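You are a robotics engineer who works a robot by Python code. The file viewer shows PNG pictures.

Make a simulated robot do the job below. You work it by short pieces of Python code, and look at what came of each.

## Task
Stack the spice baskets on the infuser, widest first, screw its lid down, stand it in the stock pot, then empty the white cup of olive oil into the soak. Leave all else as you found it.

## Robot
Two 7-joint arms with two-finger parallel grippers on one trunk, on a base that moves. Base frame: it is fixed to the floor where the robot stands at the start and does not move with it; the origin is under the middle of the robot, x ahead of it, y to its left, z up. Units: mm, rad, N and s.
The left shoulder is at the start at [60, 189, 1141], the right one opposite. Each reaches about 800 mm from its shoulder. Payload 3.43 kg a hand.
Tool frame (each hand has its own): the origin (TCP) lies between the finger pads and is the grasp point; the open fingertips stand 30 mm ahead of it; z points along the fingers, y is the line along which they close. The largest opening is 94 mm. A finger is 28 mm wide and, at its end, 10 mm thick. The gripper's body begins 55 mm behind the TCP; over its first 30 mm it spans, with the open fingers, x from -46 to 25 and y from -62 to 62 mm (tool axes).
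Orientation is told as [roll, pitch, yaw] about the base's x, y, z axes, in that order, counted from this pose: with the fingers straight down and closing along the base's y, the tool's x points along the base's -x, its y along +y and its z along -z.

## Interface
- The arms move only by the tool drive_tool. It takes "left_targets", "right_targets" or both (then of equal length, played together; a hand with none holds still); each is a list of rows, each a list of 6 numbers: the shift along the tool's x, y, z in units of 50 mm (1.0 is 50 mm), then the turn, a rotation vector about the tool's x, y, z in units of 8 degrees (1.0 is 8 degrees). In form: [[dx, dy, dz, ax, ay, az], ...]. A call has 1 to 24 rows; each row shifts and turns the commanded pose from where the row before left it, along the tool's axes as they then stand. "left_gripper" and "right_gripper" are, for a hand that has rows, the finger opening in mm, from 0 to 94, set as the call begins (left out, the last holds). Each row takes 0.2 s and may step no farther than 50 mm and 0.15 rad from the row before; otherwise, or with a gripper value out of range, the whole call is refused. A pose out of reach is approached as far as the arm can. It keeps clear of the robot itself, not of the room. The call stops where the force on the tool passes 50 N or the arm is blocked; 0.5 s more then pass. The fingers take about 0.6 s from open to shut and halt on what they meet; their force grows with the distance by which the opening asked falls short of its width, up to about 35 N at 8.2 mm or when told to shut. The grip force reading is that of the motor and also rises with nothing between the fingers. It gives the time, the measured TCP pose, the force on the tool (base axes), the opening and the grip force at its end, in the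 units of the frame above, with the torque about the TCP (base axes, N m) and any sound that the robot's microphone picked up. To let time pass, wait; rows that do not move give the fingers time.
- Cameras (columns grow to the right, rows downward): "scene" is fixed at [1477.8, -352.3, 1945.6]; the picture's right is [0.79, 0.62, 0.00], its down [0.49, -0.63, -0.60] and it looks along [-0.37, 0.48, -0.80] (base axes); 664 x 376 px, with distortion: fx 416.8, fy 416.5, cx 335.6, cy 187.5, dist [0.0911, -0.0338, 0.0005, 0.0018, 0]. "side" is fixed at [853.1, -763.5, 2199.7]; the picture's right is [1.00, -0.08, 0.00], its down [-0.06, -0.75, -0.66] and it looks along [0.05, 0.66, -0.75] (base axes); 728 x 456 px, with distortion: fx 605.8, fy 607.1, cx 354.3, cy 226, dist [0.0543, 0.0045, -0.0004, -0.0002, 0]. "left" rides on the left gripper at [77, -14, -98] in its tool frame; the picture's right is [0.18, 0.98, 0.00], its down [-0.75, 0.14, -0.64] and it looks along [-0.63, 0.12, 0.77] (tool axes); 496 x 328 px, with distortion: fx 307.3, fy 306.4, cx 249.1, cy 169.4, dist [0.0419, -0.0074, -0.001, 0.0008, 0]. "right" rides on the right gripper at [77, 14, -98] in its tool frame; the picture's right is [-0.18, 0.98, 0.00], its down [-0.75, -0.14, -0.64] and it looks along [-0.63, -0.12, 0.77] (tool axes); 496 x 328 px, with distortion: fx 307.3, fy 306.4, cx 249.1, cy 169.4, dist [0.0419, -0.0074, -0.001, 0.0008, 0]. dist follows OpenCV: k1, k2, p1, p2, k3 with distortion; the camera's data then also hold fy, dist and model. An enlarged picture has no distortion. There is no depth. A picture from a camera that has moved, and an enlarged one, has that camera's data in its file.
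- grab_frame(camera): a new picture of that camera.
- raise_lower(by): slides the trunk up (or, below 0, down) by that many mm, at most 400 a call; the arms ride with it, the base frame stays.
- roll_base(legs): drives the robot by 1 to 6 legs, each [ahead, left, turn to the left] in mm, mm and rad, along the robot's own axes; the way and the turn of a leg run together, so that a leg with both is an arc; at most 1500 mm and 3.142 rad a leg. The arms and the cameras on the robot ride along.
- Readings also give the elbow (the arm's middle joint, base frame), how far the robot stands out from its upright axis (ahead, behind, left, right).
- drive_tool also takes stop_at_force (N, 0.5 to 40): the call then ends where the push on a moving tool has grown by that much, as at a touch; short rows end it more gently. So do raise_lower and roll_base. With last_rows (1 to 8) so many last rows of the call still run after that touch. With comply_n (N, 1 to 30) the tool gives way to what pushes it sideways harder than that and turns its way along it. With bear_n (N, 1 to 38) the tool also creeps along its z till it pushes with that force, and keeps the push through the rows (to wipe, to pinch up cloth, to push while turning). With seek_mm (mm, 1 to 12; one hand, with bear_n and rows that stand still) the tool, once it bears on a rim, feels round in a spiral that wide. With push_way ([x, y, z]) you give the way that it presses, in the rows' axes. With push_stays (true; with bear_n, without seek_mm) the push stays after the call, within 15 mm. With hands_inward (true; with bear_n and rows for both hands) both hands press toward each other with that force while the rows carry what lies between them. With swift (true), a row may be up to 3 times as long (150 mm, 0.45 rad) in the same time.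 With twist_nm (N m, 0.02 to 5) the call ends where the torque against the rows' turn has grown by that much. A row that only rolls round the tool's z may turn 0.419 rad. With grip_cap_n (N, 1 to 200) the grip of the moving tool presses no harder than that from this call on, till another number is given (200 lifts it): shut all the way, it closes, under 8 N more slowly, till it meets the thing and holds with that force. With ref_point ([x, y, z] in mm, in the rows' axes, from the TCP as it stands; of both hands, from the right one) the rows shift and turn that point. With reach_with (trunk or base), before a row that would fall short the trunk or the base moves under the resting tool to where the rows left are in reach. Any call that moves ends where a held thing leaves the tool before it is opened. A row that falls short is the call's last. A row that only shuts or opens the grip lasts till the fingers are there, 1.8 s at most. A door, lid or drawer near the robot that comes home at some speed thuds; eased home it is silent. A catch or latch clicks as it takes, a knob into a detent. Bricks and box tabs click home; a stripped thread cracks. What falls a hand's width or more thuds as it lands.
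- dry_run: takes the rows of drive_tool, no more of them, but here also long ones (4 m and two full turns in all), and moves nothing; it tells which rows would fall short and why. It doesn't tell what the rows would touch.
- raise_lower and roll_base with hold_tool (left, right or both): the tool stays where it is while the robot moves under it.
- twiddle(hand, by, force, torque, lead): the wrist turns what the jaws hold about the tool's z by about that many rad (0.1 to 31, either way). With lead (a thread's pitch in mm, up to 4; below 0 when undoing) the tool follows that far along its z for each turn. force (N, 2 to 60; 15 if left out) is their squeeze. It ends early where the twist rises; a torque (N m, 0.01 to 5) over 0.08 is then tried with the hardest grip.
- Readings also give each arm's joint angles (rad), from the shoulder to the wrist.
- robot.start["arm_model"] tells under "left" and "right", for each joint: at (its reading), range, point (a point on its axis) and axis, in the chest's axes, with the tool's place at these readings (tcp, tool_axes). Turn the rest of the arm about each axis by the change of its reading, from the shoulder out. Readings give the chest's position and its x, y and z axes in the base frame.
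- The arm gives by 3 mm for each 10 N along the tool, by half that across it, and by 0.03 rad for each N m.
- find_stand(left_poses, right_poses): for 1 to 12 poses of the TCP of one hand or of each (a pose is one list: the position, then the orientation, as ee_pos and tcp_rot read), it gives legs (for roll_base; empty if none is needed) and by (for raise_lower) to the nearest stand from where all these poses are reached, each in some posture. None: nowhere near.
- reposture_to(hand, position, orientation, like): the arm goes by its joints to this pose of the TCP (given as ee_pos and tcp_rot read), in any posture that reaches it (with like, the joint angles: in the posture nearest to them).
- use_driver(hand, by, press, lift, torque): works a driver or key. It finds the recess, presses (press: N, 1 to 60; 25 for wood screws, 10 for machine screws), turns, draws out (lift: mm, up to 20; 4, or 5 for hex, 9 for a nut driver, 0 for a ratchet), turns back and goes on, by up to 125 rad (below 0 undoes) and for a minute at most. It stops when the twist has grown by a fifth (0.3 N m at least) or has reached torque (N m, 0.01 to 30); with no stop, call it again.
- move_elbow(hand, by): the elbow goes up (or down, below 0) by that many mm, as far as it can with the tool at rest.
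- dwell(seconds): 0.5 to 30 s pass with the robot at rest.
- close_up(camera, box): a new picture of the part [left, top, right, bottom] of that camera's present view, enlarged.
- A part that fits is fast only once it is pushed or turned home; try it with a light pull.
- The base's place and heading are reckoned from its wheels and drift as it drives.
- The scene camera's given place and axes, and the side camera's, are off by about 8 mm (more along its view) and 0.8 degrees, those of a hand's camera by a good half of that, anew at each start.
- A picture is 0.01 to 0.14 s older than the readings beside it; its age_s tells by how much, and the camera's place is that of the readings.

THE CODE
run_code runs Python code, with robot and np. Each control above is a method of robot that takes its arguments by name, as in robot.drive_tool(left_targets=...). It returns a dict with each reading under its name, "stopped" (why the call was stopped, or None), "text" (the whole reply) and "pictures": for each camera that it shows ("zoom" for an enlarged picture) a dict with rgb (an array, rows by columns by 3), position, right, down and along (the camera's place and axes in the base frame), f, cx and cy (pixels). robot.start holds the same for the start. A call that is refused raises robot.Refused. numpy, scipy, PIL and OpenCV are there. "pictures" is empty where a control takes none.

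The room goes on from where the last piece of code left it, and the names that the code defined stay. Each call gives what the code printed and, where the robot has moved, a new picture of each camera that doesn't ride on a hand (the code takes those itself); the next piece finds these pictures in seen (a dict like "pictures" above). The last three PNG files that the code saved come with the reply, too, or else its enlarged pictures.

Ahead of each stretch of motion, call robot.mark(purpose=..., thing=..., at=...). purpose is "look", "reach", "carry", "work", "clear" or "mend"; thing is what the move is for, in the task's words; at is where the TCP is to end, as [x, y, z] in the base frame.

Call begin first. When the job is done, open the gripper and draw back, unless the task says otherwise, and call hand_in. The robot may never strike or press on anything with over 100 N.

Request:
begin()

```text
The code runs in /workdir/runs/start0.
t: 0.0
left_ee_pos: [359.7, 287.6, 1080.0]
left_tcp_rot: [0.002, 0.001, 0.0]
left_ft_force: [0.8, -0.1, 0.0]
left_torque: [0.0, -0.01, 0.01]
left_width: 93.9
left_gripper_force: 0.1
left_joint angles: [0.321, 0.051, 0.264, 1.983, 0.0, 0.845, -0.321]
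left_elbow: [146.8, 217.0, 1439.8]
right_ee_pos: [336.9, -94.4, 1114.5]
right_tcp_rot: [0.0, -0.001, -0.001]
right_ft_force: [0.6, 0.2, 0.3]
right_torque: [0.06, -0.04, -0.01]
right_width: 93.7
right_gripper_force: 0.0
right_joint angles: [-0.328, -0.045, 0.204, 2.04, 0.0, 0.941, 0.328]
right_elbow: [107.9, -174.7, 1447.8]
trunk travel left (down, up): [-713.0, 277.0]
robot x, y, heading: [-1.7, 1.9, -0.001]
stands out: [411.0, 248.0, 351.0, 271.0]
chest position: [0.4, 0.4, 1141.0]
chest axes: [[1.0, 0.0, -0.0008], [0.0, 1.0, -0.0004], [0.0008, 0.0004, 1.0]]
at 0 s; pictures: scene, side
```

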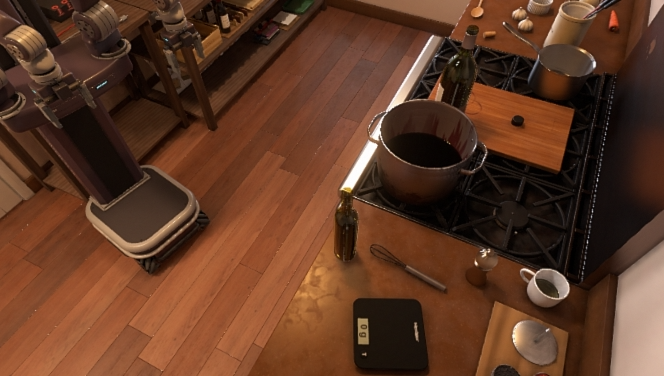

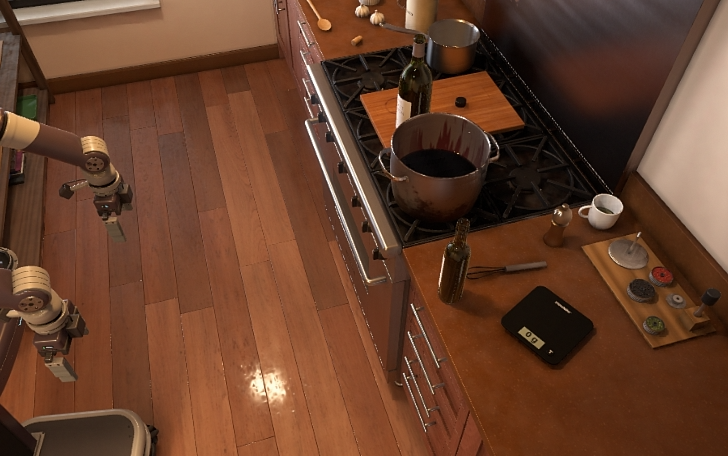

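```python
import json
from PIL import Image
print(robot.start.keys())
print(robot.start['arm_model'])
for k,p in robot.start['pictures'].items():
    print(k,{a:b for a,b in p.items() if a!='rgb'})
def zoom(cam,box,name=None):
    r=robot.close_up(camera=cam,box=box)
    p=r['pictures']['zoom']
    if name: Image.fromarray(p['rgb']).save(name)
    return p
z1=zoom('side',[570,180,728,360],'a.png')
z2=zoom('side',[600,225,728,345],'b.png')
z3=zoom('scene',[460,235,620,376],'c.png')
print({a:b for a,b in z1.items() if a!='rgb'}, z1['rgb'].shape)
```

```text
dict_keys(['stopped', 'text', 't', 'left_ee_pos', 'left_tcp_rot', 'left_ft_force', 'left_torque', 'left_width', 'left_gripper_force', 'left_joint angles', 'left_elbow', 'right_ee_pos', 'right_tcp_rot', 'right_ft_force', 'right_torque', 'right_width', 'right_gripper_force', 'right_joint angles', 'right_elbow', 'trunk travel left (down, up)', 'robot x, y, heading', 'stands out', 'chest position', 'chest axes', 'pictures', 'arm_model'])
{'left': {'at': [0.32062, 0.05061, 0.26372, 1.98304, 0.0, 0.84387, -0.32062], 'range': [[-2.25147, 2.25147], [-0.31416, 2.70526], [-0.45379, 1.65806], [0.03491, 2.56563], [-2.86234, 2.86234], [-2.00713, 0.95993], [-3.00197, 3.00197]], 'point': [[59.2, 188.4, -99.5], [59.1, 188.3, 0.5], [66.6, 190.8, 159.1], [144.3, 216.6, 299.4], [227.6, 244.2, 267.9], [358.2, 287.6, 145.9], [358.3, 287.7, 75.9]], 'axis': [[-0.0008, -0.0004, 1.0], [-0.3151, 0.949, 0.0002], [-0.3151, 0.949, 0.0002], [-0.3151, 0.949, 0.0002], [-0.7099, -0.2358, 0.6637], [-0.3151, 0.9491, 0.0002], [-0.001, -0.0005, 1.0]], 'slides': [False, False, False, False, False, False, False], 'tcp': [358.4, 287.7, -59.1], 'tool_axes': [[-1.0, 0.0, -0.001], [0.0, 1.0, 0.0005], [0.001, 0.0005, -1.0]]}, 'right': {'at': [-0.32725, -0.04485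, 0.2042, 2.04064, 0.0, 0.94161, 0.32725], 'range': [[-2.25147, 2.25147], [-0.31416, 2.70526], [-0.45379, 1.65806], [0.03491, 2.56563], [-2.86234, 2.86234], [-2.00713, 0.95993], [-3.00197, 3.00197]], 'point': [[59.2, -189.3, -99.6], [59.1, -189.3, 0.4], [52.2, -191.7, 159.0], [108.3, -172.7, 310.3], [193.9, -143.6, 287.5], [334.9, -95.7, 179.4], [334.9, -95.7, 109.4]], 'axis': [[0.0008, 0.0004, -1.0], [-0.3214, 0.9469, 0.0002], [-0.3214, 0.9469, 0.0002], [-0.3214, 0.9469, 0.0002], [0.7661, 0.2602, -0.5877], [-0.3215, 0.9469, 0.0001], [0.0009, 0.0004, -1.0]], 'slides': [False, False, False, False, False, False, False], 'tcp': [335.1, -95.7, -25.6], 'tool_axes': [[-1.0, 0.0, -0.0009], [0.0, 1.0, 0.0004], [0.0009, 0.0004, -1.0]]}}
scene {'position': array([1477.8, -352.3, 1945.6]), 'right': array([0.7882, 0.6154, 0.    ]), 'down': array([ 0.491 , -0.6289, -0.6028]), 'along': array([-0.371 ,  0.4751, -0.7979]), 'f': 416.8, 'cx': 335.6, 'cy': 187.5, 'fy': 416.5, 'dist': array([ 0.0911, -0.0338,  0.0005,  0.0018,  0.    ]), 'model': 'radial', 'age_s': 0.05}
right {'position': array([ 259.7,  -79.4, 1212.5]), 'right': array([ 0.1847,  0.9828, -0.0011]), 'down': array([ 0.7532, -0.1408,  0.6425]), 'along': array([ 0.6313, -0.1194, -0.7663]), 'f': 307.3, 'cx': 249.1, 'cy': 169.4, 'fy': 306.4, 'dist': array([ 0.0419, -0.0074, -0.001 ,  0.0008,  0.    ]), 'model': 'radial', 'age_s': 0.025}
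left {'position': array([ 284. ,  273.6, 1177.5]), 'right': array([-1.827e-01,  9.832e-01, -4.000e-04]), 'down': array([0.7548, 0.1405, 0.6408]), 'along': array([ 0.6301,  0.1167, -0.7677]), 'f': 307.3, 'cx': 249.1, 'cy': 169.4, 'fy': 306.4, 'dist': array([ 0.0419, -0.0074, -0.001 ,  0.0008,  0.    ]), 'model': 'radial', 'age_s': 0.048}
side {'position': array([ 853.1, -763.5, 2199.7]), 'right': array([ 0.9968, -0.0794,  0.    ]), 'down': array([-0.0599, -0.7511, -0.6575]), 'along': array([ 0.0522,  0.6554, -0.7535]), 'f': 605.8, 'cx': 354.3, 'cy': 226.0, 'fy': 607.1, 'dist': array([ 0.0543,  0.0045, -0.0004, -0.0002,  0.    ]), 'model': 'radial', 'age_s': 0.023}
{'position': array([ 853.1, -763.5, 2199.7]), 'right': array([ 0.9968, -0.0794,  0.    ]), 'down': array([-0.0599, -0.7511, -0.6575]), 'along': array([ 0.0522,  0.6554, -0.7535]), 'f': 1542.1, 'cx': -209.3, 'cy': 115.8, 'age_s': 0.023} (453, 728, 3)
at 0 s; pictures: a.png, b.png, c.png
```

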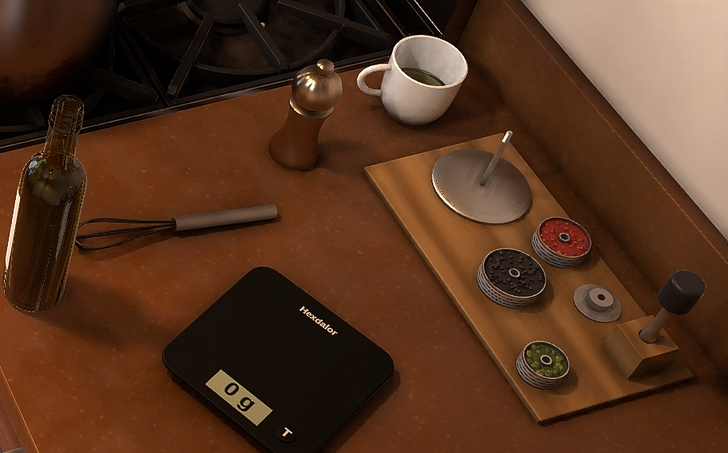

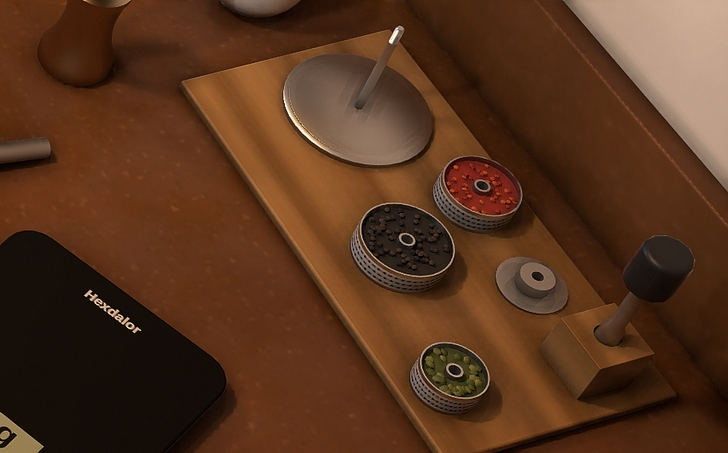

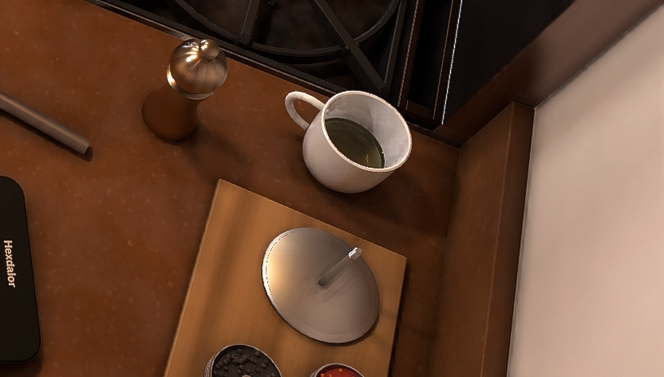

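```python
z1=zoom('side',[660,280,728,335],'a.png')
z2=zoom('side',[600,225,680,285],'b.png')
z3=zoom('side',[620,260,700,340],'c.png')
```

```text
at 0 s; pictures: a.png, b.png, c.png
```

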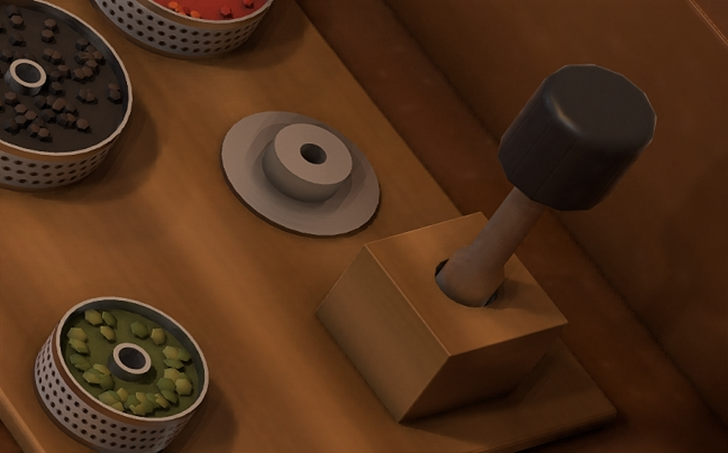

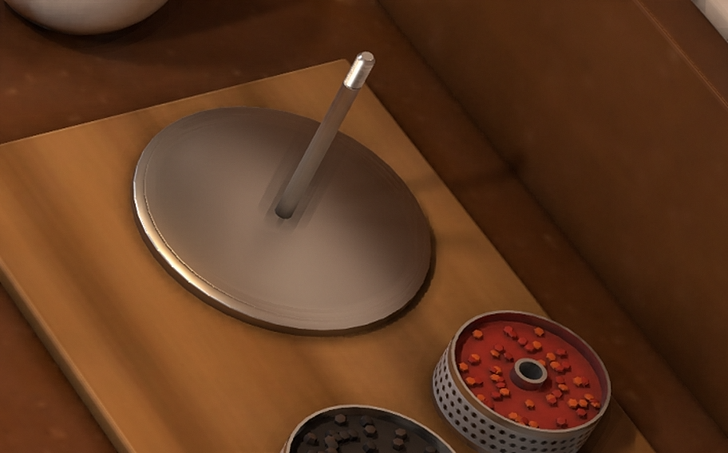

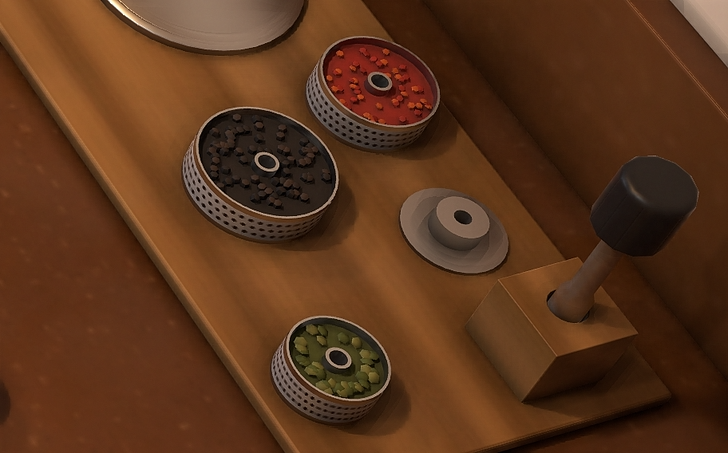

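```python
z4=zoom('side',[360,90,520,240],'a.png')
z5=zoom('scene',[350,80,500,220],'b.png')
z6=zoom('scene',[500,255,590,376],'c.png')
```

```text
at 0 s; pictures: a.png, b.png, c.png
```

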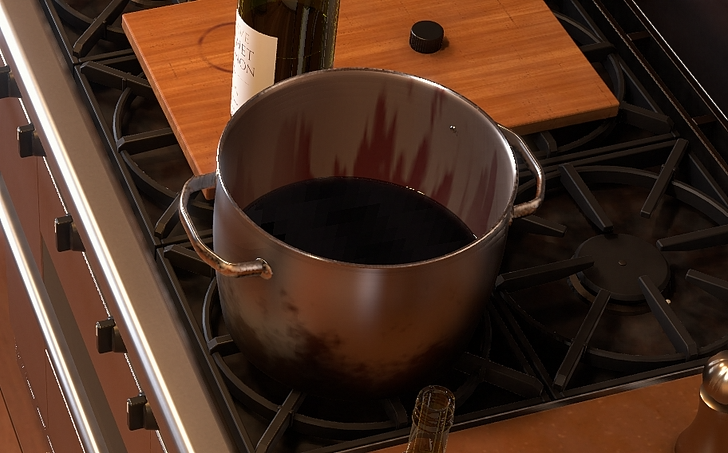

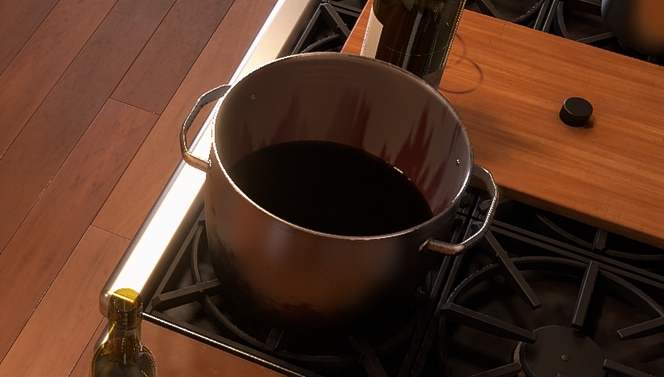

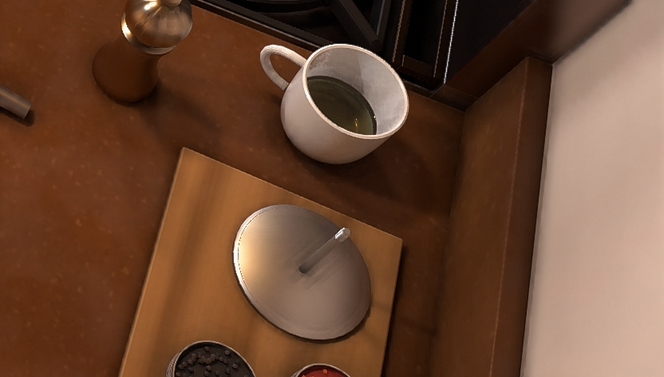

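```python
import cv2
from scipy.spatial.transform import Rotation as Rot
def ray(p,u,v):
    if 'dist' in p and p.get('dist') is not None:
        K=np.array([[p['f'],0,p['cx']],[0,p.get('fy',p['f']),p['cy']],[0,0,1]])
        x,y=cv2.undistortPoints(np.array([[[u,v]]],float),K,np.array(p['dist']))[0,0]
    else:
        x=(u-p['cx'])/p['f'];y=(v-p['cy'])/p.get('fy',p['f'])
    d=x*np.array(p['right'])+y*np.array(p['down'])+np.array(p['along'])
    return np.array(p['position'],float),d/np.linalg.norm(d)
def proj(p,X):
    X=np.atleast_2d(np.array(X,float))-p['position']
    c=np.stack([X@p['right'],X@p['down'],X@p['along']],1)
    if p.get('dist') is not None:
        K=np.array([[p['f'],0,p['cx']],[0,p.get('fy',p['f']),p['cy']],[0,0,1]])
        return cv2.projectPoints(c,np.zeros(3),np.zeros(3),K,np.array(p['dist']))[0][:,0,:]
    return np.stack([p['f']*c[:,0]/c[:,2]+p['cx'],p.get('fy',p['f'])*c[:,1]/c[:,2]+p['cy']],1)
def tri(*obs):
    A=np.zeros((3,3));b=np.zeros(3);rs=[]
    for p,u,v in obs:
        o,d=ray(p,u,v);M=np.eye(3)-np.outer(d,d);A+=M;b+=M@o;rs.append((o,M))
    X=np.linalg.solve(A,b)
    return X.round(1),[round(float(np.linalg.norm(M@(X-o))),1) for o,M in rs]
def onz(p,u,v,z):
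    o,d=ray(p,u,v);return o+d*(z-o[2])/d[2]
np.set_printoptions(suppress=True,precision=3,linewidth=160)
S1=zoom('side',[570,180,728,360]); C1=zoom('scene',[460,235,620,376])
print('post top',tri((S1,509,133),(C1,358,251)))
print('post foot',tri((S1,483,183),(C1,322,284)))
print('board c1',tri((S1,364,167),(C1,219,180)))
print('board c2',tri((S1,503,133),(C1,406,257)))
print('mill top',tri((S1,325,65),(C1,208,47)))
print('cup rim c',tri((S1,429,61),(C1,367,131)))
print('whisk end',tri((S1,276,211),(C1,88,147)))
print('pot rim c',tri((z4,367,166),(z5,341,145)))
print('bottle top',tri((S1,68,103),(z5,124,298)))
print('cap',tri((z4,427,30),(z5,576,106)))
```

```text
post top (array([1646.1,  173.9, 1030.2]), [0.3, 0.3])
post foot (array([1646.8,  172.9,  951. ]), [0.7, 0.7])
board c1 (array([1536.3,  210.8,  941. ]), [1.1, 1.1])
board c2 (array([1697.1,  242.9,  945.4]), [0.2, 0.2])
mill top (array([1469. ,  242.3, 1071.5]), [0.2, 0.2])
cup rim c (array([1616.2,  296.6, 1006.4]), [0.8, 0.8])
whisk end (array([1426.1,  161.9,  943. ]), [1.0, 1.0])
pot rim c (array([1179.8,  436.6, 1123.8]), [1.3, 1.3])
bottle top (array([1160.3,   93.8, 1209.1]), [0.0, 0.0])
cap (array([1322.5,  799.6,  987.7]), [0.9, 0.9])
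at 0 s; pictures: 011_zoom.png, 012_zoom.png
```

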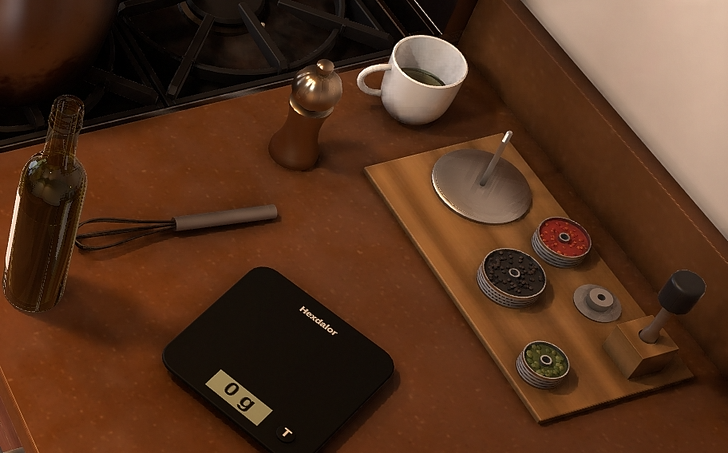

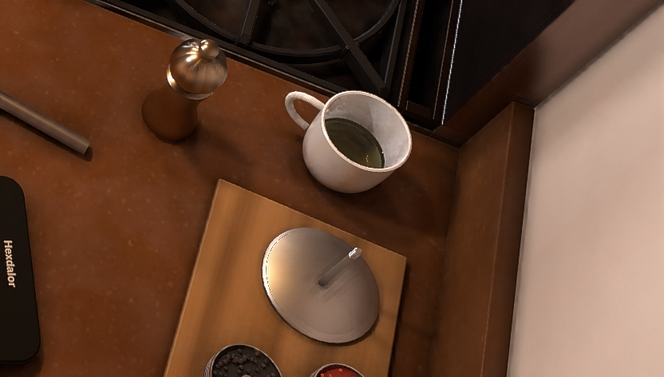

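```python
def ortho(p,x0,x1,y0,y1,z,s=1.0,grid=100):
    xs=np.arange(x0,x1,1/s);ys=np.arange(y1,y0,-1/s)
    X,Y=np.meshgrid(xs,ys);P=np.stack([X.ravel(),Y.ravel(),np.full(X.size,z)],1)
    uv=proj(p,P).astype(np.float32).reshape(len(ys),len(xs),2)
    im=cv2.remap(np.ascontiguousarray(p['rgb']),uv[...,0],uv[...,1],cv2.INTER_CUBIC)
    if grid:
        for x in range(int(np.ceil(x0/grid)*grid),int(x1),grid):
            c=int((x-x0)*s);cv2.line(im,(c,0),(c,im.shape[0]),(0,255,255),1);cv2.putText(im,str(x),(c+2,12),0,0.4,(255,255,0),1)
        for y in range(int(np.ceil(y0/grid)*grid),int(y1),grid):
            r=int((y1-y)*s);cv2.line(im,(0,r),(im.shape[1],r),(0,255,255),1);cv2.putText(im,str(y),(2,r-2),0,0.4,(255,255,0),1)
    return im
sp=robot.start['pictures']
Image.fromarray(ortho(sp['side'],800,1900,-400,900,930,0.8)).save('a.png')
Image.fromarray(ortho(sp['side'],-300,1500,-300,1500,0,0.5,200)).save('b.png')
Image.fromarray(ortho(sp['scene'],-500,1500,-800,1500,0,0.4,200)).save('c.png')
print('floor'); 
for n,(u,v),z in [('black',(266,161),968),('red',(379,81),968),('green',(338,359),968),('lid',(463,217),958),('knob',(660,183),1060),('block hole',(570,305),985)]:
    print(n,onz(z3,u,v,z))
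```

```text
floor
black [1624.401   50.217  968.   ]
red [1690.603   88.021  968.   ]
green [1615.469  -49.149  968.   ]
lid [1703.761   21.543  958.   ]
knob [1718.911  -33.384 1060.   ]
block hole [1710.733  -41.383  985.   ]
at 0 s; pictures: a.png, b.png, c.png
```

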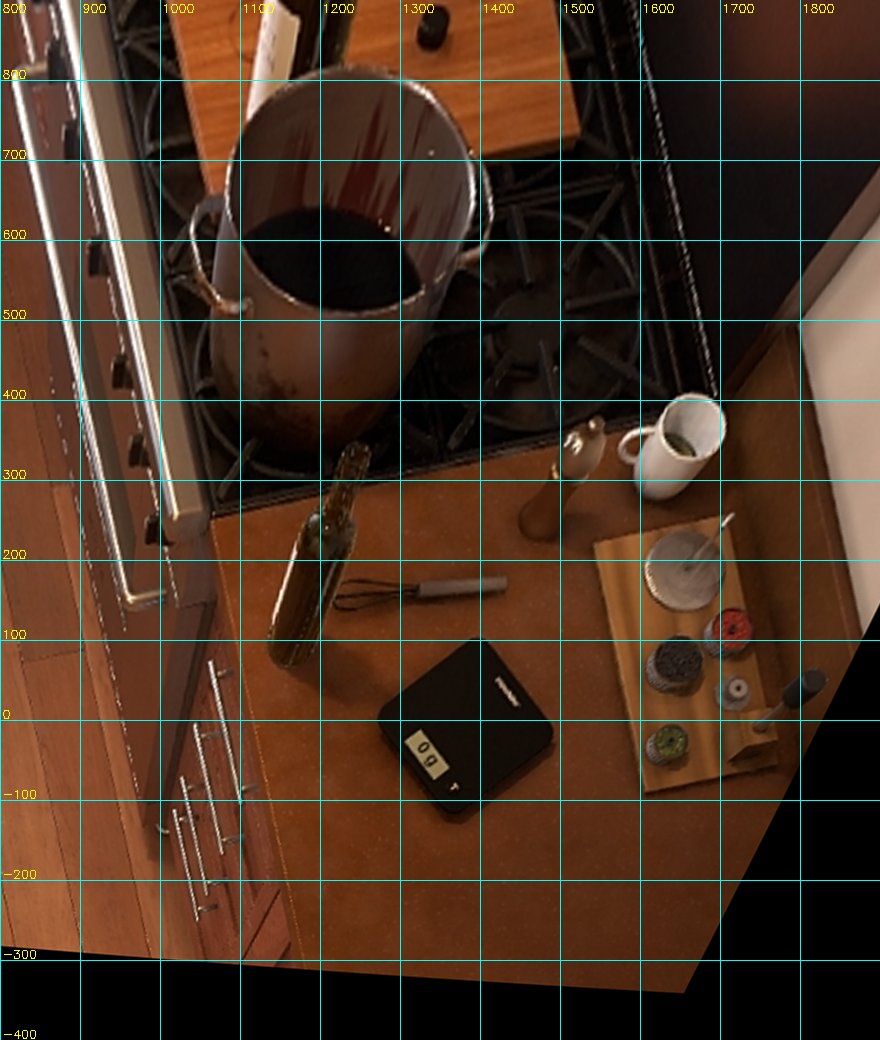

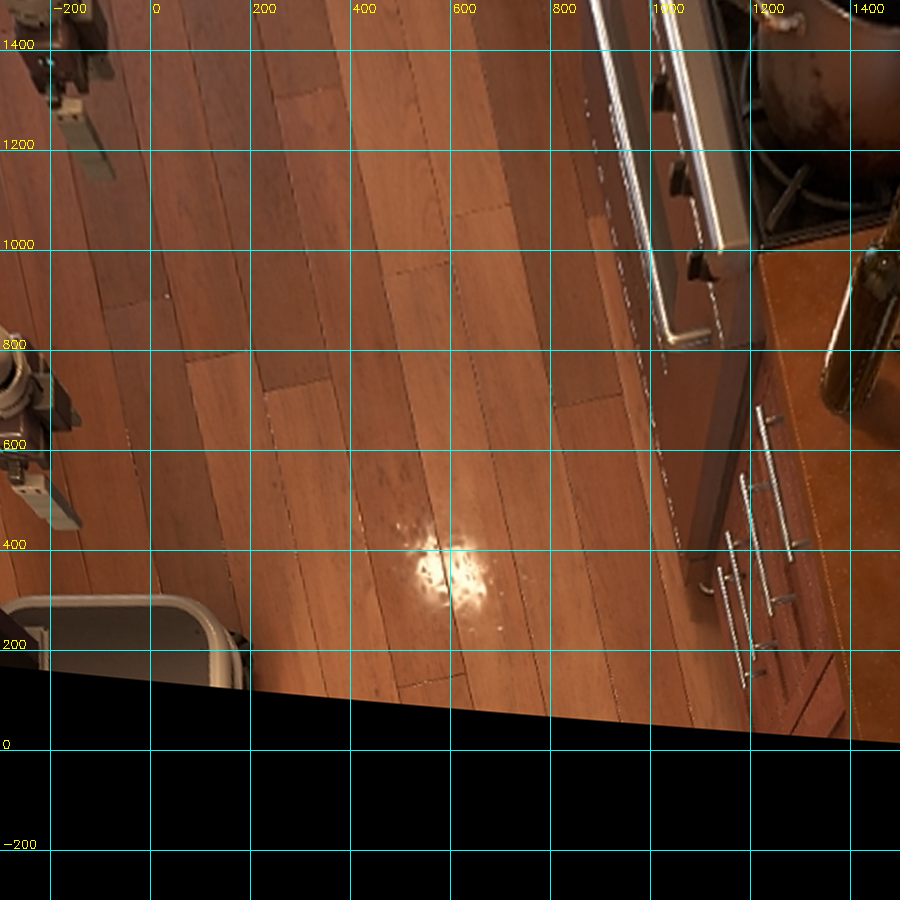

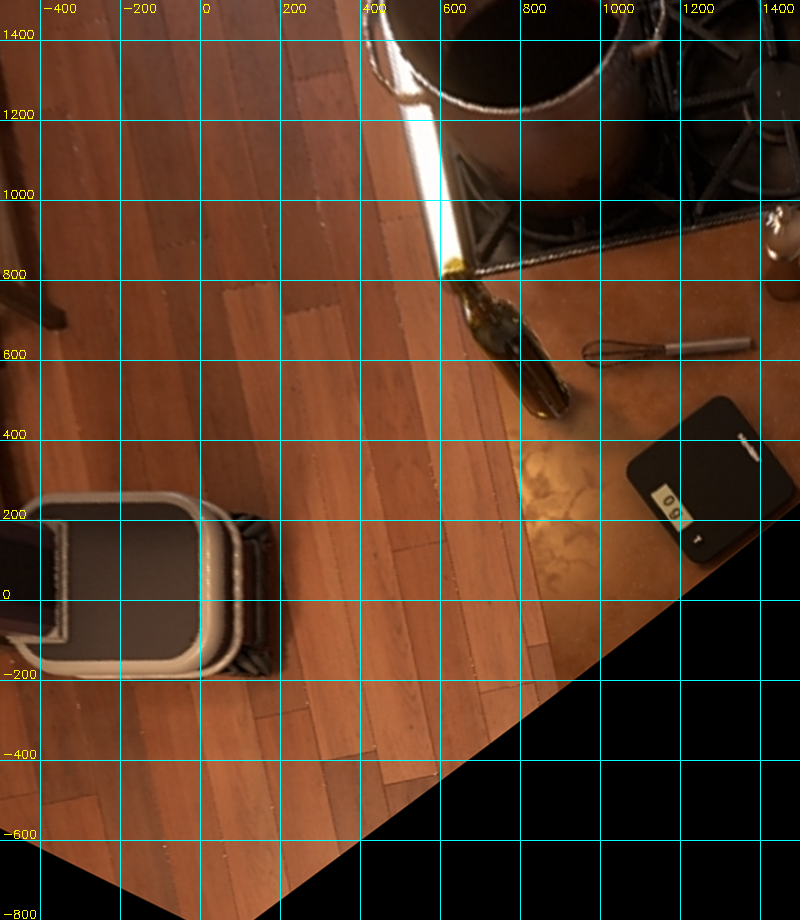

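```python
TH=np.radians(11.5);U=np.array([np.cos(TH),np.sin(TH),0]);V=np.array([-np.sin(TH),np.cos(TH),0])
def uv(P): P=np.array(P,float);return np.array([P@U,P@V,P[2]])
def xy(u,v,z): return u*U+v*V+np.array([0,0,z])
def fs(**k):
    try:
        r=robot.find_stand(**k);print(r['text'])
    except robot.Refused as e: print('refused',e)
pts=[[1646,174,1060],[1624,50,965],[1690,88,965],[1615,-49,965],[1704,21,960],[1712,-40,1040]]
for p in pts: print(uv(p))
for pitch in [0,-0.4,-0.8]:
    print('pitch',pitch)
    fs(right_poses=[p+[0,pitch,TH] for p in pts])
    fs(left_poses=[p+[0,pitch,TH] for p in pts])
print(proj(sp['side'],[robot.start['left_ee_pos'],robot.start['right_ee_pos']]))
Image.fromarray(np.vstack([sp['left']['rgb'],sp['right']['rgb']])).save('a.png')
zz=zoom('scene',[60,130,260,290],'b.png')
zz2=zoom('side',[340,240,560,456],'c.png')
```

```text
[1647.646 -157.653 1060.   ]
[1601.366 -274.777  965.   ]
[1673.617 -250.698  965.   ]
[1572.809 -369.996  965.   ]
[1673.978 -319.145  960.   ]
[1669.656 -380.515 1040.   ]
pitch 0
legs: None
by: None
legs: None
by: None
pitch -0.4
legs: [[900.0, -150.0, 0.0], [0.0, 0.0, 1.571]]
by: 0.0
legs: None
by: None
pitch -0.8
legs: [[900.0, -150.0, 0.0], [0.0, 0.0, 1.571]]
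by: 0.0
legs: [[900.0, -225.0, 0.0], [0.0, 0.0, -1.047]]
by: 0.0
[[121.105 216.328]
 [ 70.599 347.066]]
at 0 s; pictures: scene, side, a.png, b.png, c.png
```

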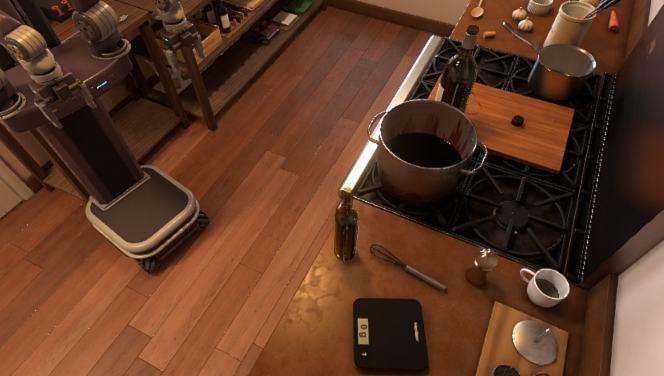

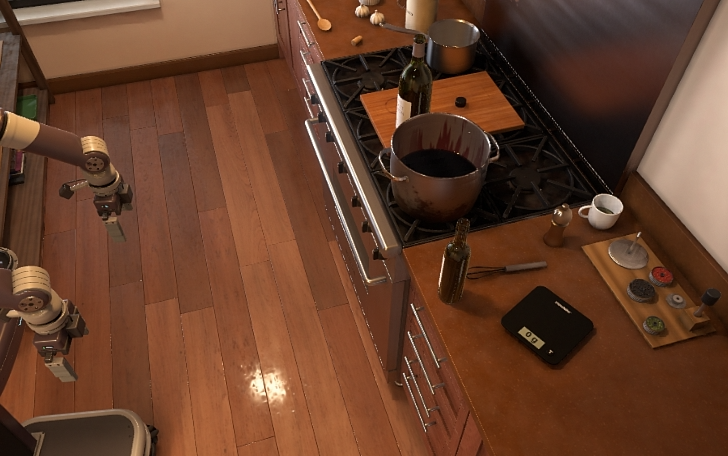

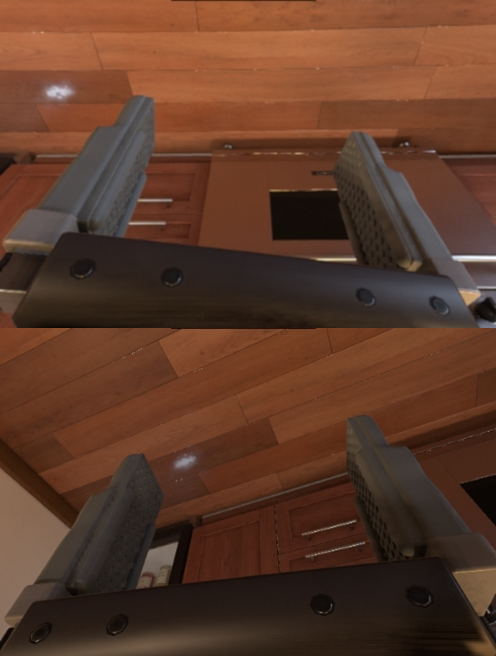

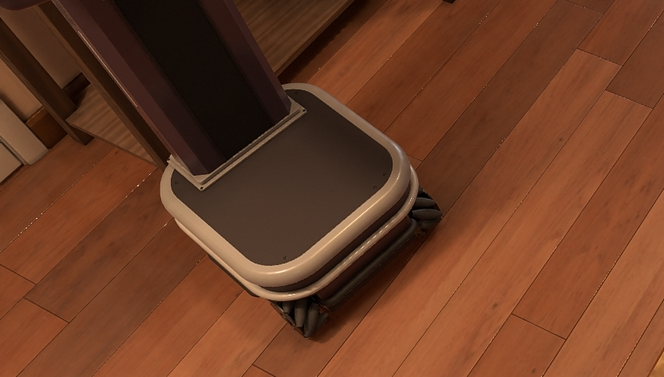

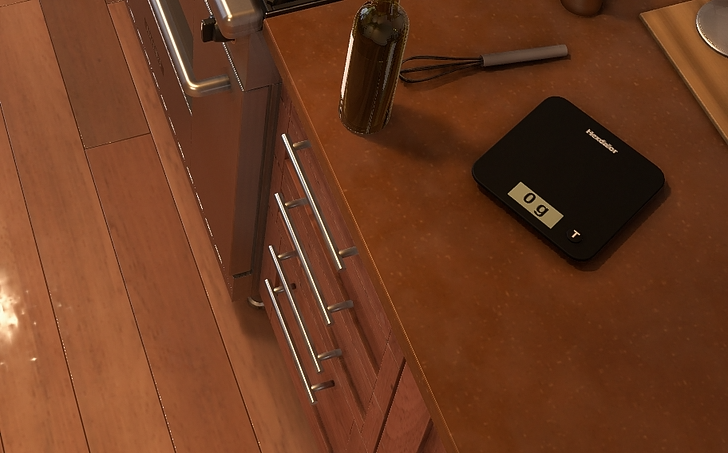

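```python
AM=robot.start['arm_model']
R0=np.diag([-1.,1,-1])
def rpy2R(r): return Rot.from_euler('xyz',r).as_matrix()@R0
def R2rpy(R): return Rot.from_matrix(R@R0.T).as_euler('xyz')
def fk(hand,q,full=False):
    m=AM[hand];R=np.eye(3);t=np.zeros(3);pts=[];axs=[]
    for i in range(7):
        a=np.array(m['axis'][i]);a=a/np.linalg.norm(a);p=np.array(m['point'][i])
        pts.append(R@p+t);axs.append(R@a)
        Ri=Rot.from_rotvec(a*(q[i]-m['at'][i])).as_matrix()
        t=R@(p-Ri@p)+t;R=R@Ri
    P=R@np.array(m['tcp'])+t;Rt=R@np.array(m['tool_axes']).T
    return (P,Rt,np.array(pts),np.array(axs)) if full else (P,Rt)
for h in ['left','right']:
    print(fk(h,np.zeros(7),True))
for n,p in zip(['post','black','red','green','lid','knob'],pts):
    for pitch in [0,-0.2]:
        print(n,pitch);fs(right_poses=[p+[0,pitch,TH]]);fs(left_poses=[p+[0,pitch,TH]])
print(tri((zz2,284,134),(zz2,284,134.1)) if 0 else '')
zr=zoom('right',[0,80,300,280],'a.png');zl=zoom('left',[100,100,496,300],'b.png')
```

```text
(array([ 58.35 , 187.925, 793.466]), array([[ 1.   ,  0.   , -0.001],
       [-0.   ,  1.   , -0.001],
       [ 0.001,  0.001,  1.   ]]), array([[ 59.2  , 188.4  , -99.5  ],
       [ 59.082, 188.309,   0.5  ],
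       [ 58.968, 188.275, 159.297],
       [ 93.464, 188.228, 318.033],
       [ 58.72 , 188.127, 404.553],
       [ 58.501, 188.05 , 588.466],
       [ 58.405, 188.065, 658.466]]), array([[-0.001, -0.   ,  1.   ],
       [ 0.   ,  1.   ,  0.   ],
       [ 0.   ,  1.   ,  0.   ],
       [ 0.   ,  1.   ,  0.   ],
       [ 0.001,  0.001, -1.   ],
       [ 0.   ,  1.   ,  0.   ],
       [ 0.001,  0.001, -1.   ]]))
(array([  58.246, -189.71 ,  793.478]), array([[ 1.   ,  0.   , -0.001],
       [-0.   ,  1.   , -0.   ],
       [ 0.001,  0.   ,  1.   ]]), array([[  59.2  , -189.3  ,  -99.6  ],
       [  59.114, -189.296,    0.4  ],
       [  58.94 , -189.395,  159.168],
       [  93.426, -189.481,  317.947],
       [  58.661, -189.483,  404.465],
       [  58.441, -189.553,  588.478],
       [  58.447, -189.593,  658.478]]), array([[ 0.001,  0.   , -1.   ],
       [ 0.   ,  1.   ,  0.   ],
       [ 0.   ,  1.   ,  0.   ],
       [ 0.   ,  1.   ,  0.   ],
       [-0.001, -0.   ,  1.   ],
       [ 0.   ,  1.   ,  0.   ],
       [-0.001, -0.   ,  1.   ]]))
post 0
legs: None
by: None
legs: None
by: None
post -0.2
legs: None
by: None
legs: None
by: None
black 0
legs: [[900.0, -150.0, 0.0], [0.0, 0.0, 1.571]]
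by: 100.0
legs: None
by: None
black -0.2
legs: [[900.0, -150.0, 0.0], [0.0, 0.0, 1.571]]
by: 0.0
legs: [[900.0, -225.0, 0.0], [0.0, 0.0, -1.047]]
by: 0.0
red 0
legs: None
by: None
legs: None
by: None
red -0.2
legs: None
by: None
legs: None
by: None
green 0
legs: [[900.0, -150.0, 0.0], [0.0, 0.0, 1.571]]
by: 100.0
legs: [[900.0, -225.0, 0.0], [0.0, 0.0, -1.047]]
by: 100.0
green -0.2
legs: [[900.0, -150.0, 0.0], [0.0, 0.0, 1.571]]
by: 0.0
legs: [[900.0, -225.0, 0.0], [0.0, 0.0, -1.047]]
by: 0.0
lid 0
legs: None
by: None
legs: None
by: None
lid -0.2
legs: None
by: None
legs: None
by: None
knob 0
legs: None
by: None
legs: None
by: None
knob -0.2
legs: None
by: None
legs: None
by: None
at 0 s; pictures: scene, side, a.png, b.png
```

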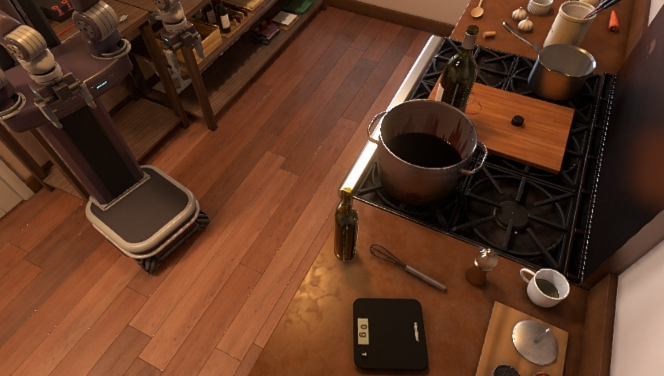

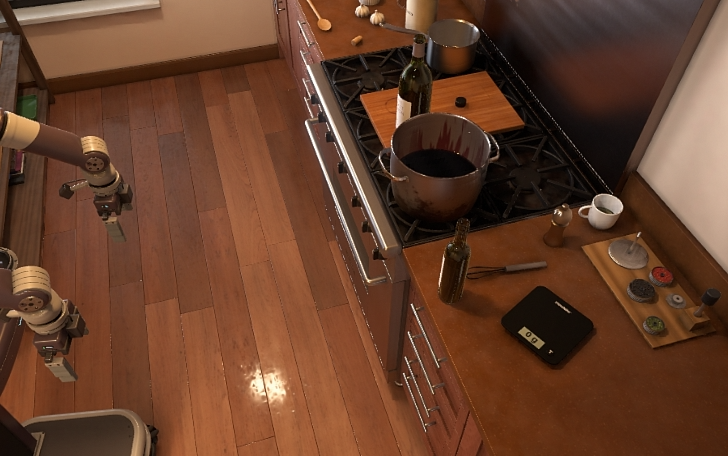

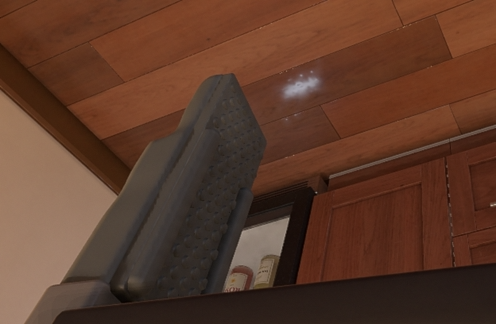

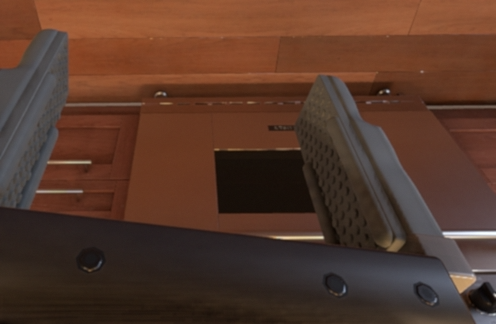

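```python
cs=zoom('side',[570,185,634,235],'a.png');cc=zoom('scene',[510,258,580,314],'b.png');bs=zoom('side',[0,380,170,456],'c.png')
```

```text
at 0 s; pictures: a.png, b.png, c.png
```

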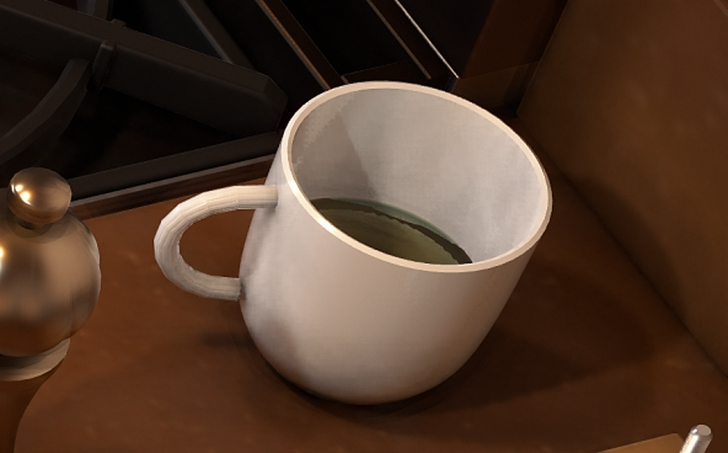

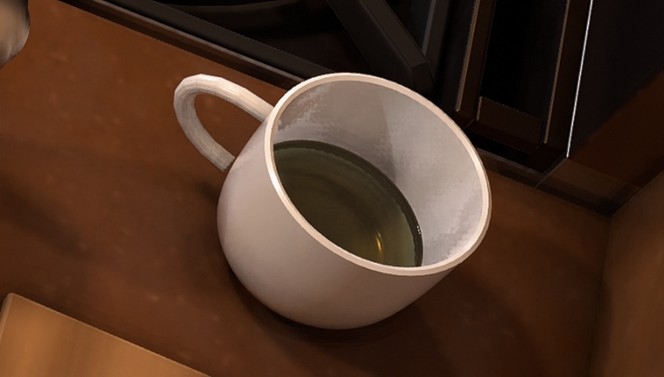

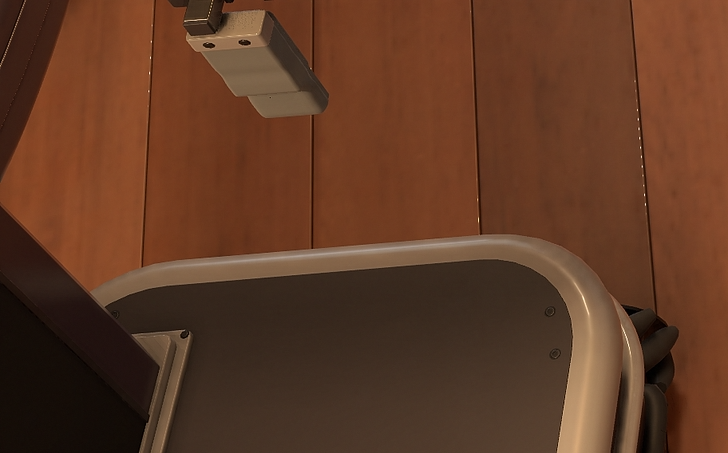

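```python
from scipy.optimize import least_squares
def fitc(obs,z0,fixz=False):
    # obs: list of (picture, pixel points) on one level circle
    rs=[ray(p,u,v) for p,P in obs for u,v in P]
    O=np.array([r[0] for r in rs]);D=np.array([r[1] for r in rs])
    Q=O+D*((z0-O[:,2])/D[:,2])[:,None];c=Q.mean(0)
    def f(x):
        z=z0 if fixz else x[3]
        Q=O+D*((z-O[:,2])/D[:,2])[:,None]
        return np.linalg.norm(Q[:,:2]-x[:2],axis=1)-x[2]
    s=least_squares(f,[c[0],c[1],np.linalg.norm(Q-c,axis=1).mean()]+([] if fixz else [z0]))
    z=z0 if fixz else s.x[3]
    return np.array([s.x[0],s.x[1],z]),s.x[2],np.abs(s.fun).max()
cup=fitc([(cs,[(281,150),(300,107),(380,81),(460,98),(525,145),(552,203),(525,251),(445,271),(370,255),(305,207)]),(cc,[(265,140),(290,88),(345,72),(420,96),(475,152),(491,205),(465,257),(400,275),(330,250),(280,197)])],1006)
print('cup',cup,uv(cup[0]))
print('handle top root',tri((cs,272,195),(cc,268,112)),'low root',tri((cs,240,289),(cc,229,165)),'outer',tri((cs,160,232),(cc,178,90)))
pot=fitc([(z4,[(216,165),(250,100),(350,68),(450,92),(505,140),(518,180),(490,235),(370,267),(270,238),(228,200)]),(z5,[(211,135),(240,78),(320,53),(410,73),(460,120),(472,165),(440,218),(355,239),(270,217),(225,175)])],1124)
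print('pot',pot,uv(pot[0]))
for z in [990,1010,1030]:
  print('wine',z,fitc([(z4,[(246,207),(290,184),(345,176),(410,188),(475,237)])],z,True),fitc([(z5,[(228,170),(260,148),(310,140),(370,154),(415,185),(432,214)])],z,True))
print('base screws',tri((bs,549,311),(zz,378,186)))
print('plate',tri((bs,186,334),(zz,301,110)))
for z in [60,100,150,200]: print(z,onz(zz,442,213,z),onz(zz,312,338,z),onz(bs,679,332,z),onz(bs,480,235,z),onz(zz,418,180,z))
print('inf disc',fitc([(z2,[(134,183),(160,130),(235,107),(370,148),(425,210),(432,255),(400,310),(320,330),(220,295),(155,240)])],949,True))
for n,P in [('black',[(197,150),(215,117),(255,107),(310,130),(339,178),(325,205),(285,216),(235,202),(205,175)]),('red',[(320,66),(335,44),(365,37),(415,55),(439,95),(425,120),(395,126),(345,109)]),('green',[(287,346),(298,323),(325,317),(365,332),(390,372),(378,395),(355,400),(308,381)])]:
    print(n,fitc([(z3,P)],964,True))
print('lid',fitc([(z1,[(220,152),(235,122),(275,111),(350,140),(380,190),(368,222),(325,235),(255,208)])],944,True),fitc([(z1,[(275,145),(285,128),(305,124),(340,139),(352,163),(343,179),(323,184),(290,171)])],956,True))
print('block',[onz(z1,*a,942) for a in [(316,316),(401,421)]],[onz(z1,*a,985) for a in [(365,245),(451,355),(567,322),(481,212)]])
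```

```text
cup (array([1614.681,  293.741, 1010.032]), np.float64(38.23708754616213), np.float64(0.5722535608535182)) [1640.829  -34.071 1010.032]
handle top root (array([1576.9,  299.9,  998.4]), [0.0, 0.0]) low root (array([1578. ,  297.4,  959.2]), [0.1, 0.1]) outer (array([1548.6,  300.7,  981.9]), [1.3, 1.3])
pot (array([1178.095,  436.231, 1128.959]), np.float64(130.74552056492865), np.float64(1.5914476387320065)) [1241.415  192.599 1128.959]
wine 990 (array([1183.561,  450.409,  990.   ]), np.float64(125.46086389525433), np.float64(0.5096179586098799)) (array([1174.762,  446.5  ,  990.   ]), np.float64(126.07044234459511), np.float64(1.1741387991688583))
wine 1010 (array([1178.097,  430.34 , 1010.   ]), np.float64(123.38661632721549), np.float64(0.5011924328306492)) (array([1181.104,  429.782, 1010.   ]), np.float64(123.43188139595829), np.float64(1.1495649420689915))
wine 1030 (array([1172.634,  410.27 , 1030.   ]), np.float64(121.31236876982979), np.float64(0.4927669056611279)) (array([1187.446,  413.063, 1030.   ]), np.float64(120.79332044209862), np.float64(1.124991087301268))
base screws (array([198.9,  96.6, 283.7]), [11.4, 11.4])
plate (array([-64.9, 107.4, 297.4]), [1.9, 1.9])
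60 [208.485 186.031  60.   ] [ 228.459 -187.522   60.   ] [225.149 183.426  60.   ] [ 47.198 281.874  60.   ] [ 96.11  213.048  60.   ]
100 [235.411 174.611 100.   ] [ 254.962 -191.017  100.   ] [236.888 165.724 100.   ] [ 62.264 262.332 100.   ] [125.421 201.055 100.   ]
150 [269.069 160.336 150.   ] [ 288.091 -195.387  150.   ] [251.562 143.596 150.   ] [ 81.096 237.904 150.   ] [162.059 186.064 150.   ]
200 [302.727 146.061 200.   ] [ 321.219 -199.756  200.   ] [266.236 121.469 200.   ] [ 99.928 213.476 200.   ] [198.697 171.073 200.   ]
inf disc (array([1646.392,  172.885,  949.   ]), np.float64(49.09363869217792), np.float64(1.6072677111687739))
black (array([1627.266,   52.571,  964.   ]), np.float64(29.16538863232189), np.float64(0.8163056028345324))
red (array([1693.492,   90.635,  964.   ]), np.float64(24.7851982544589), np.float64(0.4601249968175125))
green (array([1618.355,  -46.405,  964.   ]), np.float64(20.159642712772882), np.float64(0.5881974810107913))
lid (array([1706.628,   24.141,  944.   ]), np.float64(22.320452576941214), np.float64(0.4215628856614586)) (array([1705.152,   22.642,  956.   ]), np.float64(10.775162102235276), np.float64(0.244974463574545))
block [array([1691.285,  -23.855,  942.   ]), array([1700.606,  -60.132,  942.   ])] [array([1686.639,  -27.218,  985.   ]), array([1694.912,  -64.589,  985.   ]), array([1732.289,  -56.682,  985.   ]), array([1724.612,  -18.985,  985.   ])]
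at 0 s; pictures: none, as the robot has not moved
```

```python
def state():
    r=robot.grab_frame(camera='side');return r
def pose(r,h): return np.array(r[h+'_ee_pos'],float),rpy2R(r[h+'_tcp_rot'])
def overlay(p,polys,name=None,col=(0,255,0)):
    im=np.ascontiguousarray(p['rgb']).copy()
    for P in polys:
        q=proj(p,P)
        if len(q)==1: cv2.drawMarker(im,tuple(int(round(a)) for a in q[0]),col,cv2.MARKER_CROSS,10,1)
        else: cv2.polylines(im,[np.round(q*16).astype(np.int32)],False,col,1,cv2.LINE_AA,4)
    if name: Image.fromarray(im).save(name)
    return im
def tips(r,h):
    P,R=pose(r,h);w=r[h+'_width']/2
    return [np.array([P+R@np.array(a) for a in [(-14,s*w,30),(14,s*w,30),(14,s*(w+10),30),(-14,s*(w+10),30),(-14,s*w,30),(-14,s*w,-20)]]) for s in (1,-1)]
r=robot.start
hl=zoom('side',[70,175,170,250]);hr=zoom('side',[20,310,120,390]);hs=zoom('scene',[140,20,230,100]);hs2=zoom('scene',[10,75,100,145])
overlay(hl,tips(r,'left'),'a.png');overlay(hr,tips(r,'right'),'b.png')
Image.fromarray(np.vstack([overlay(hs,tips(r,'left')),overlay(hs2,tips(r,'right'))])).save('c.png')
R_=sp['right'];L_=sp['left']
print('wall',[uv(onz(R_,*a,0)) for a in [(3,118),(60,178)]])
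print('kick',[uv(onz(R_,*a,0)) for a in [(210,182),(330,148),(440,118)]],[uv(onz(L_,*a,0)) for a in [(50,154),(200,151),(470,153)]])
print('handles',[ (lambda t:(uv(t[0]),t[1]))(tri((zz2,*a),(R_,*b))) for a,b in [((267,281),(357,194)),((313,401),(301,210)),((271,247),(367,216)),((321,369),(305,232))]])
print('edge',[uv(onz(zz2,*a,930)) for a in [(268,30),(350,230),(455,450)]])
```

```text
wall [array([  494.305, -1413.18 ,     0.   ]), array([  864.312, -1449.163,     0.   ])]
kick [array([1182.897, -740.184,    0.   ]), array([1201.65 ,  -99.568,    0.   ]), array([1222.483,  384.636,    0.   ])] [array([1205.623, -745.35 ,    0.   ]), array([1197.615,  -37.01 ,    0.   ]), array([1233.336, 1230.57 ,    0.   ])]
handles [(array([1093.06 ,  -70.639,  428.3  ]), [4.8, 4.8]), (array([1090.685, -272.416,  439.3  ]), [1.6, 1.6]), (array([1093.54 ,  -67.778,  530.8  ]), [6.6, 6.6]), (array([1092.826, -271.423,  540.   ]), [0.7, 0.7])]
edge [array([1090.55 ,   13.697,  930.   ]), array([1084.948, -280.881,  930.   ]), array([1094.192, -539.201,  930.   ])]
at 0 s; pictures: a.png, b.png, c.png
```

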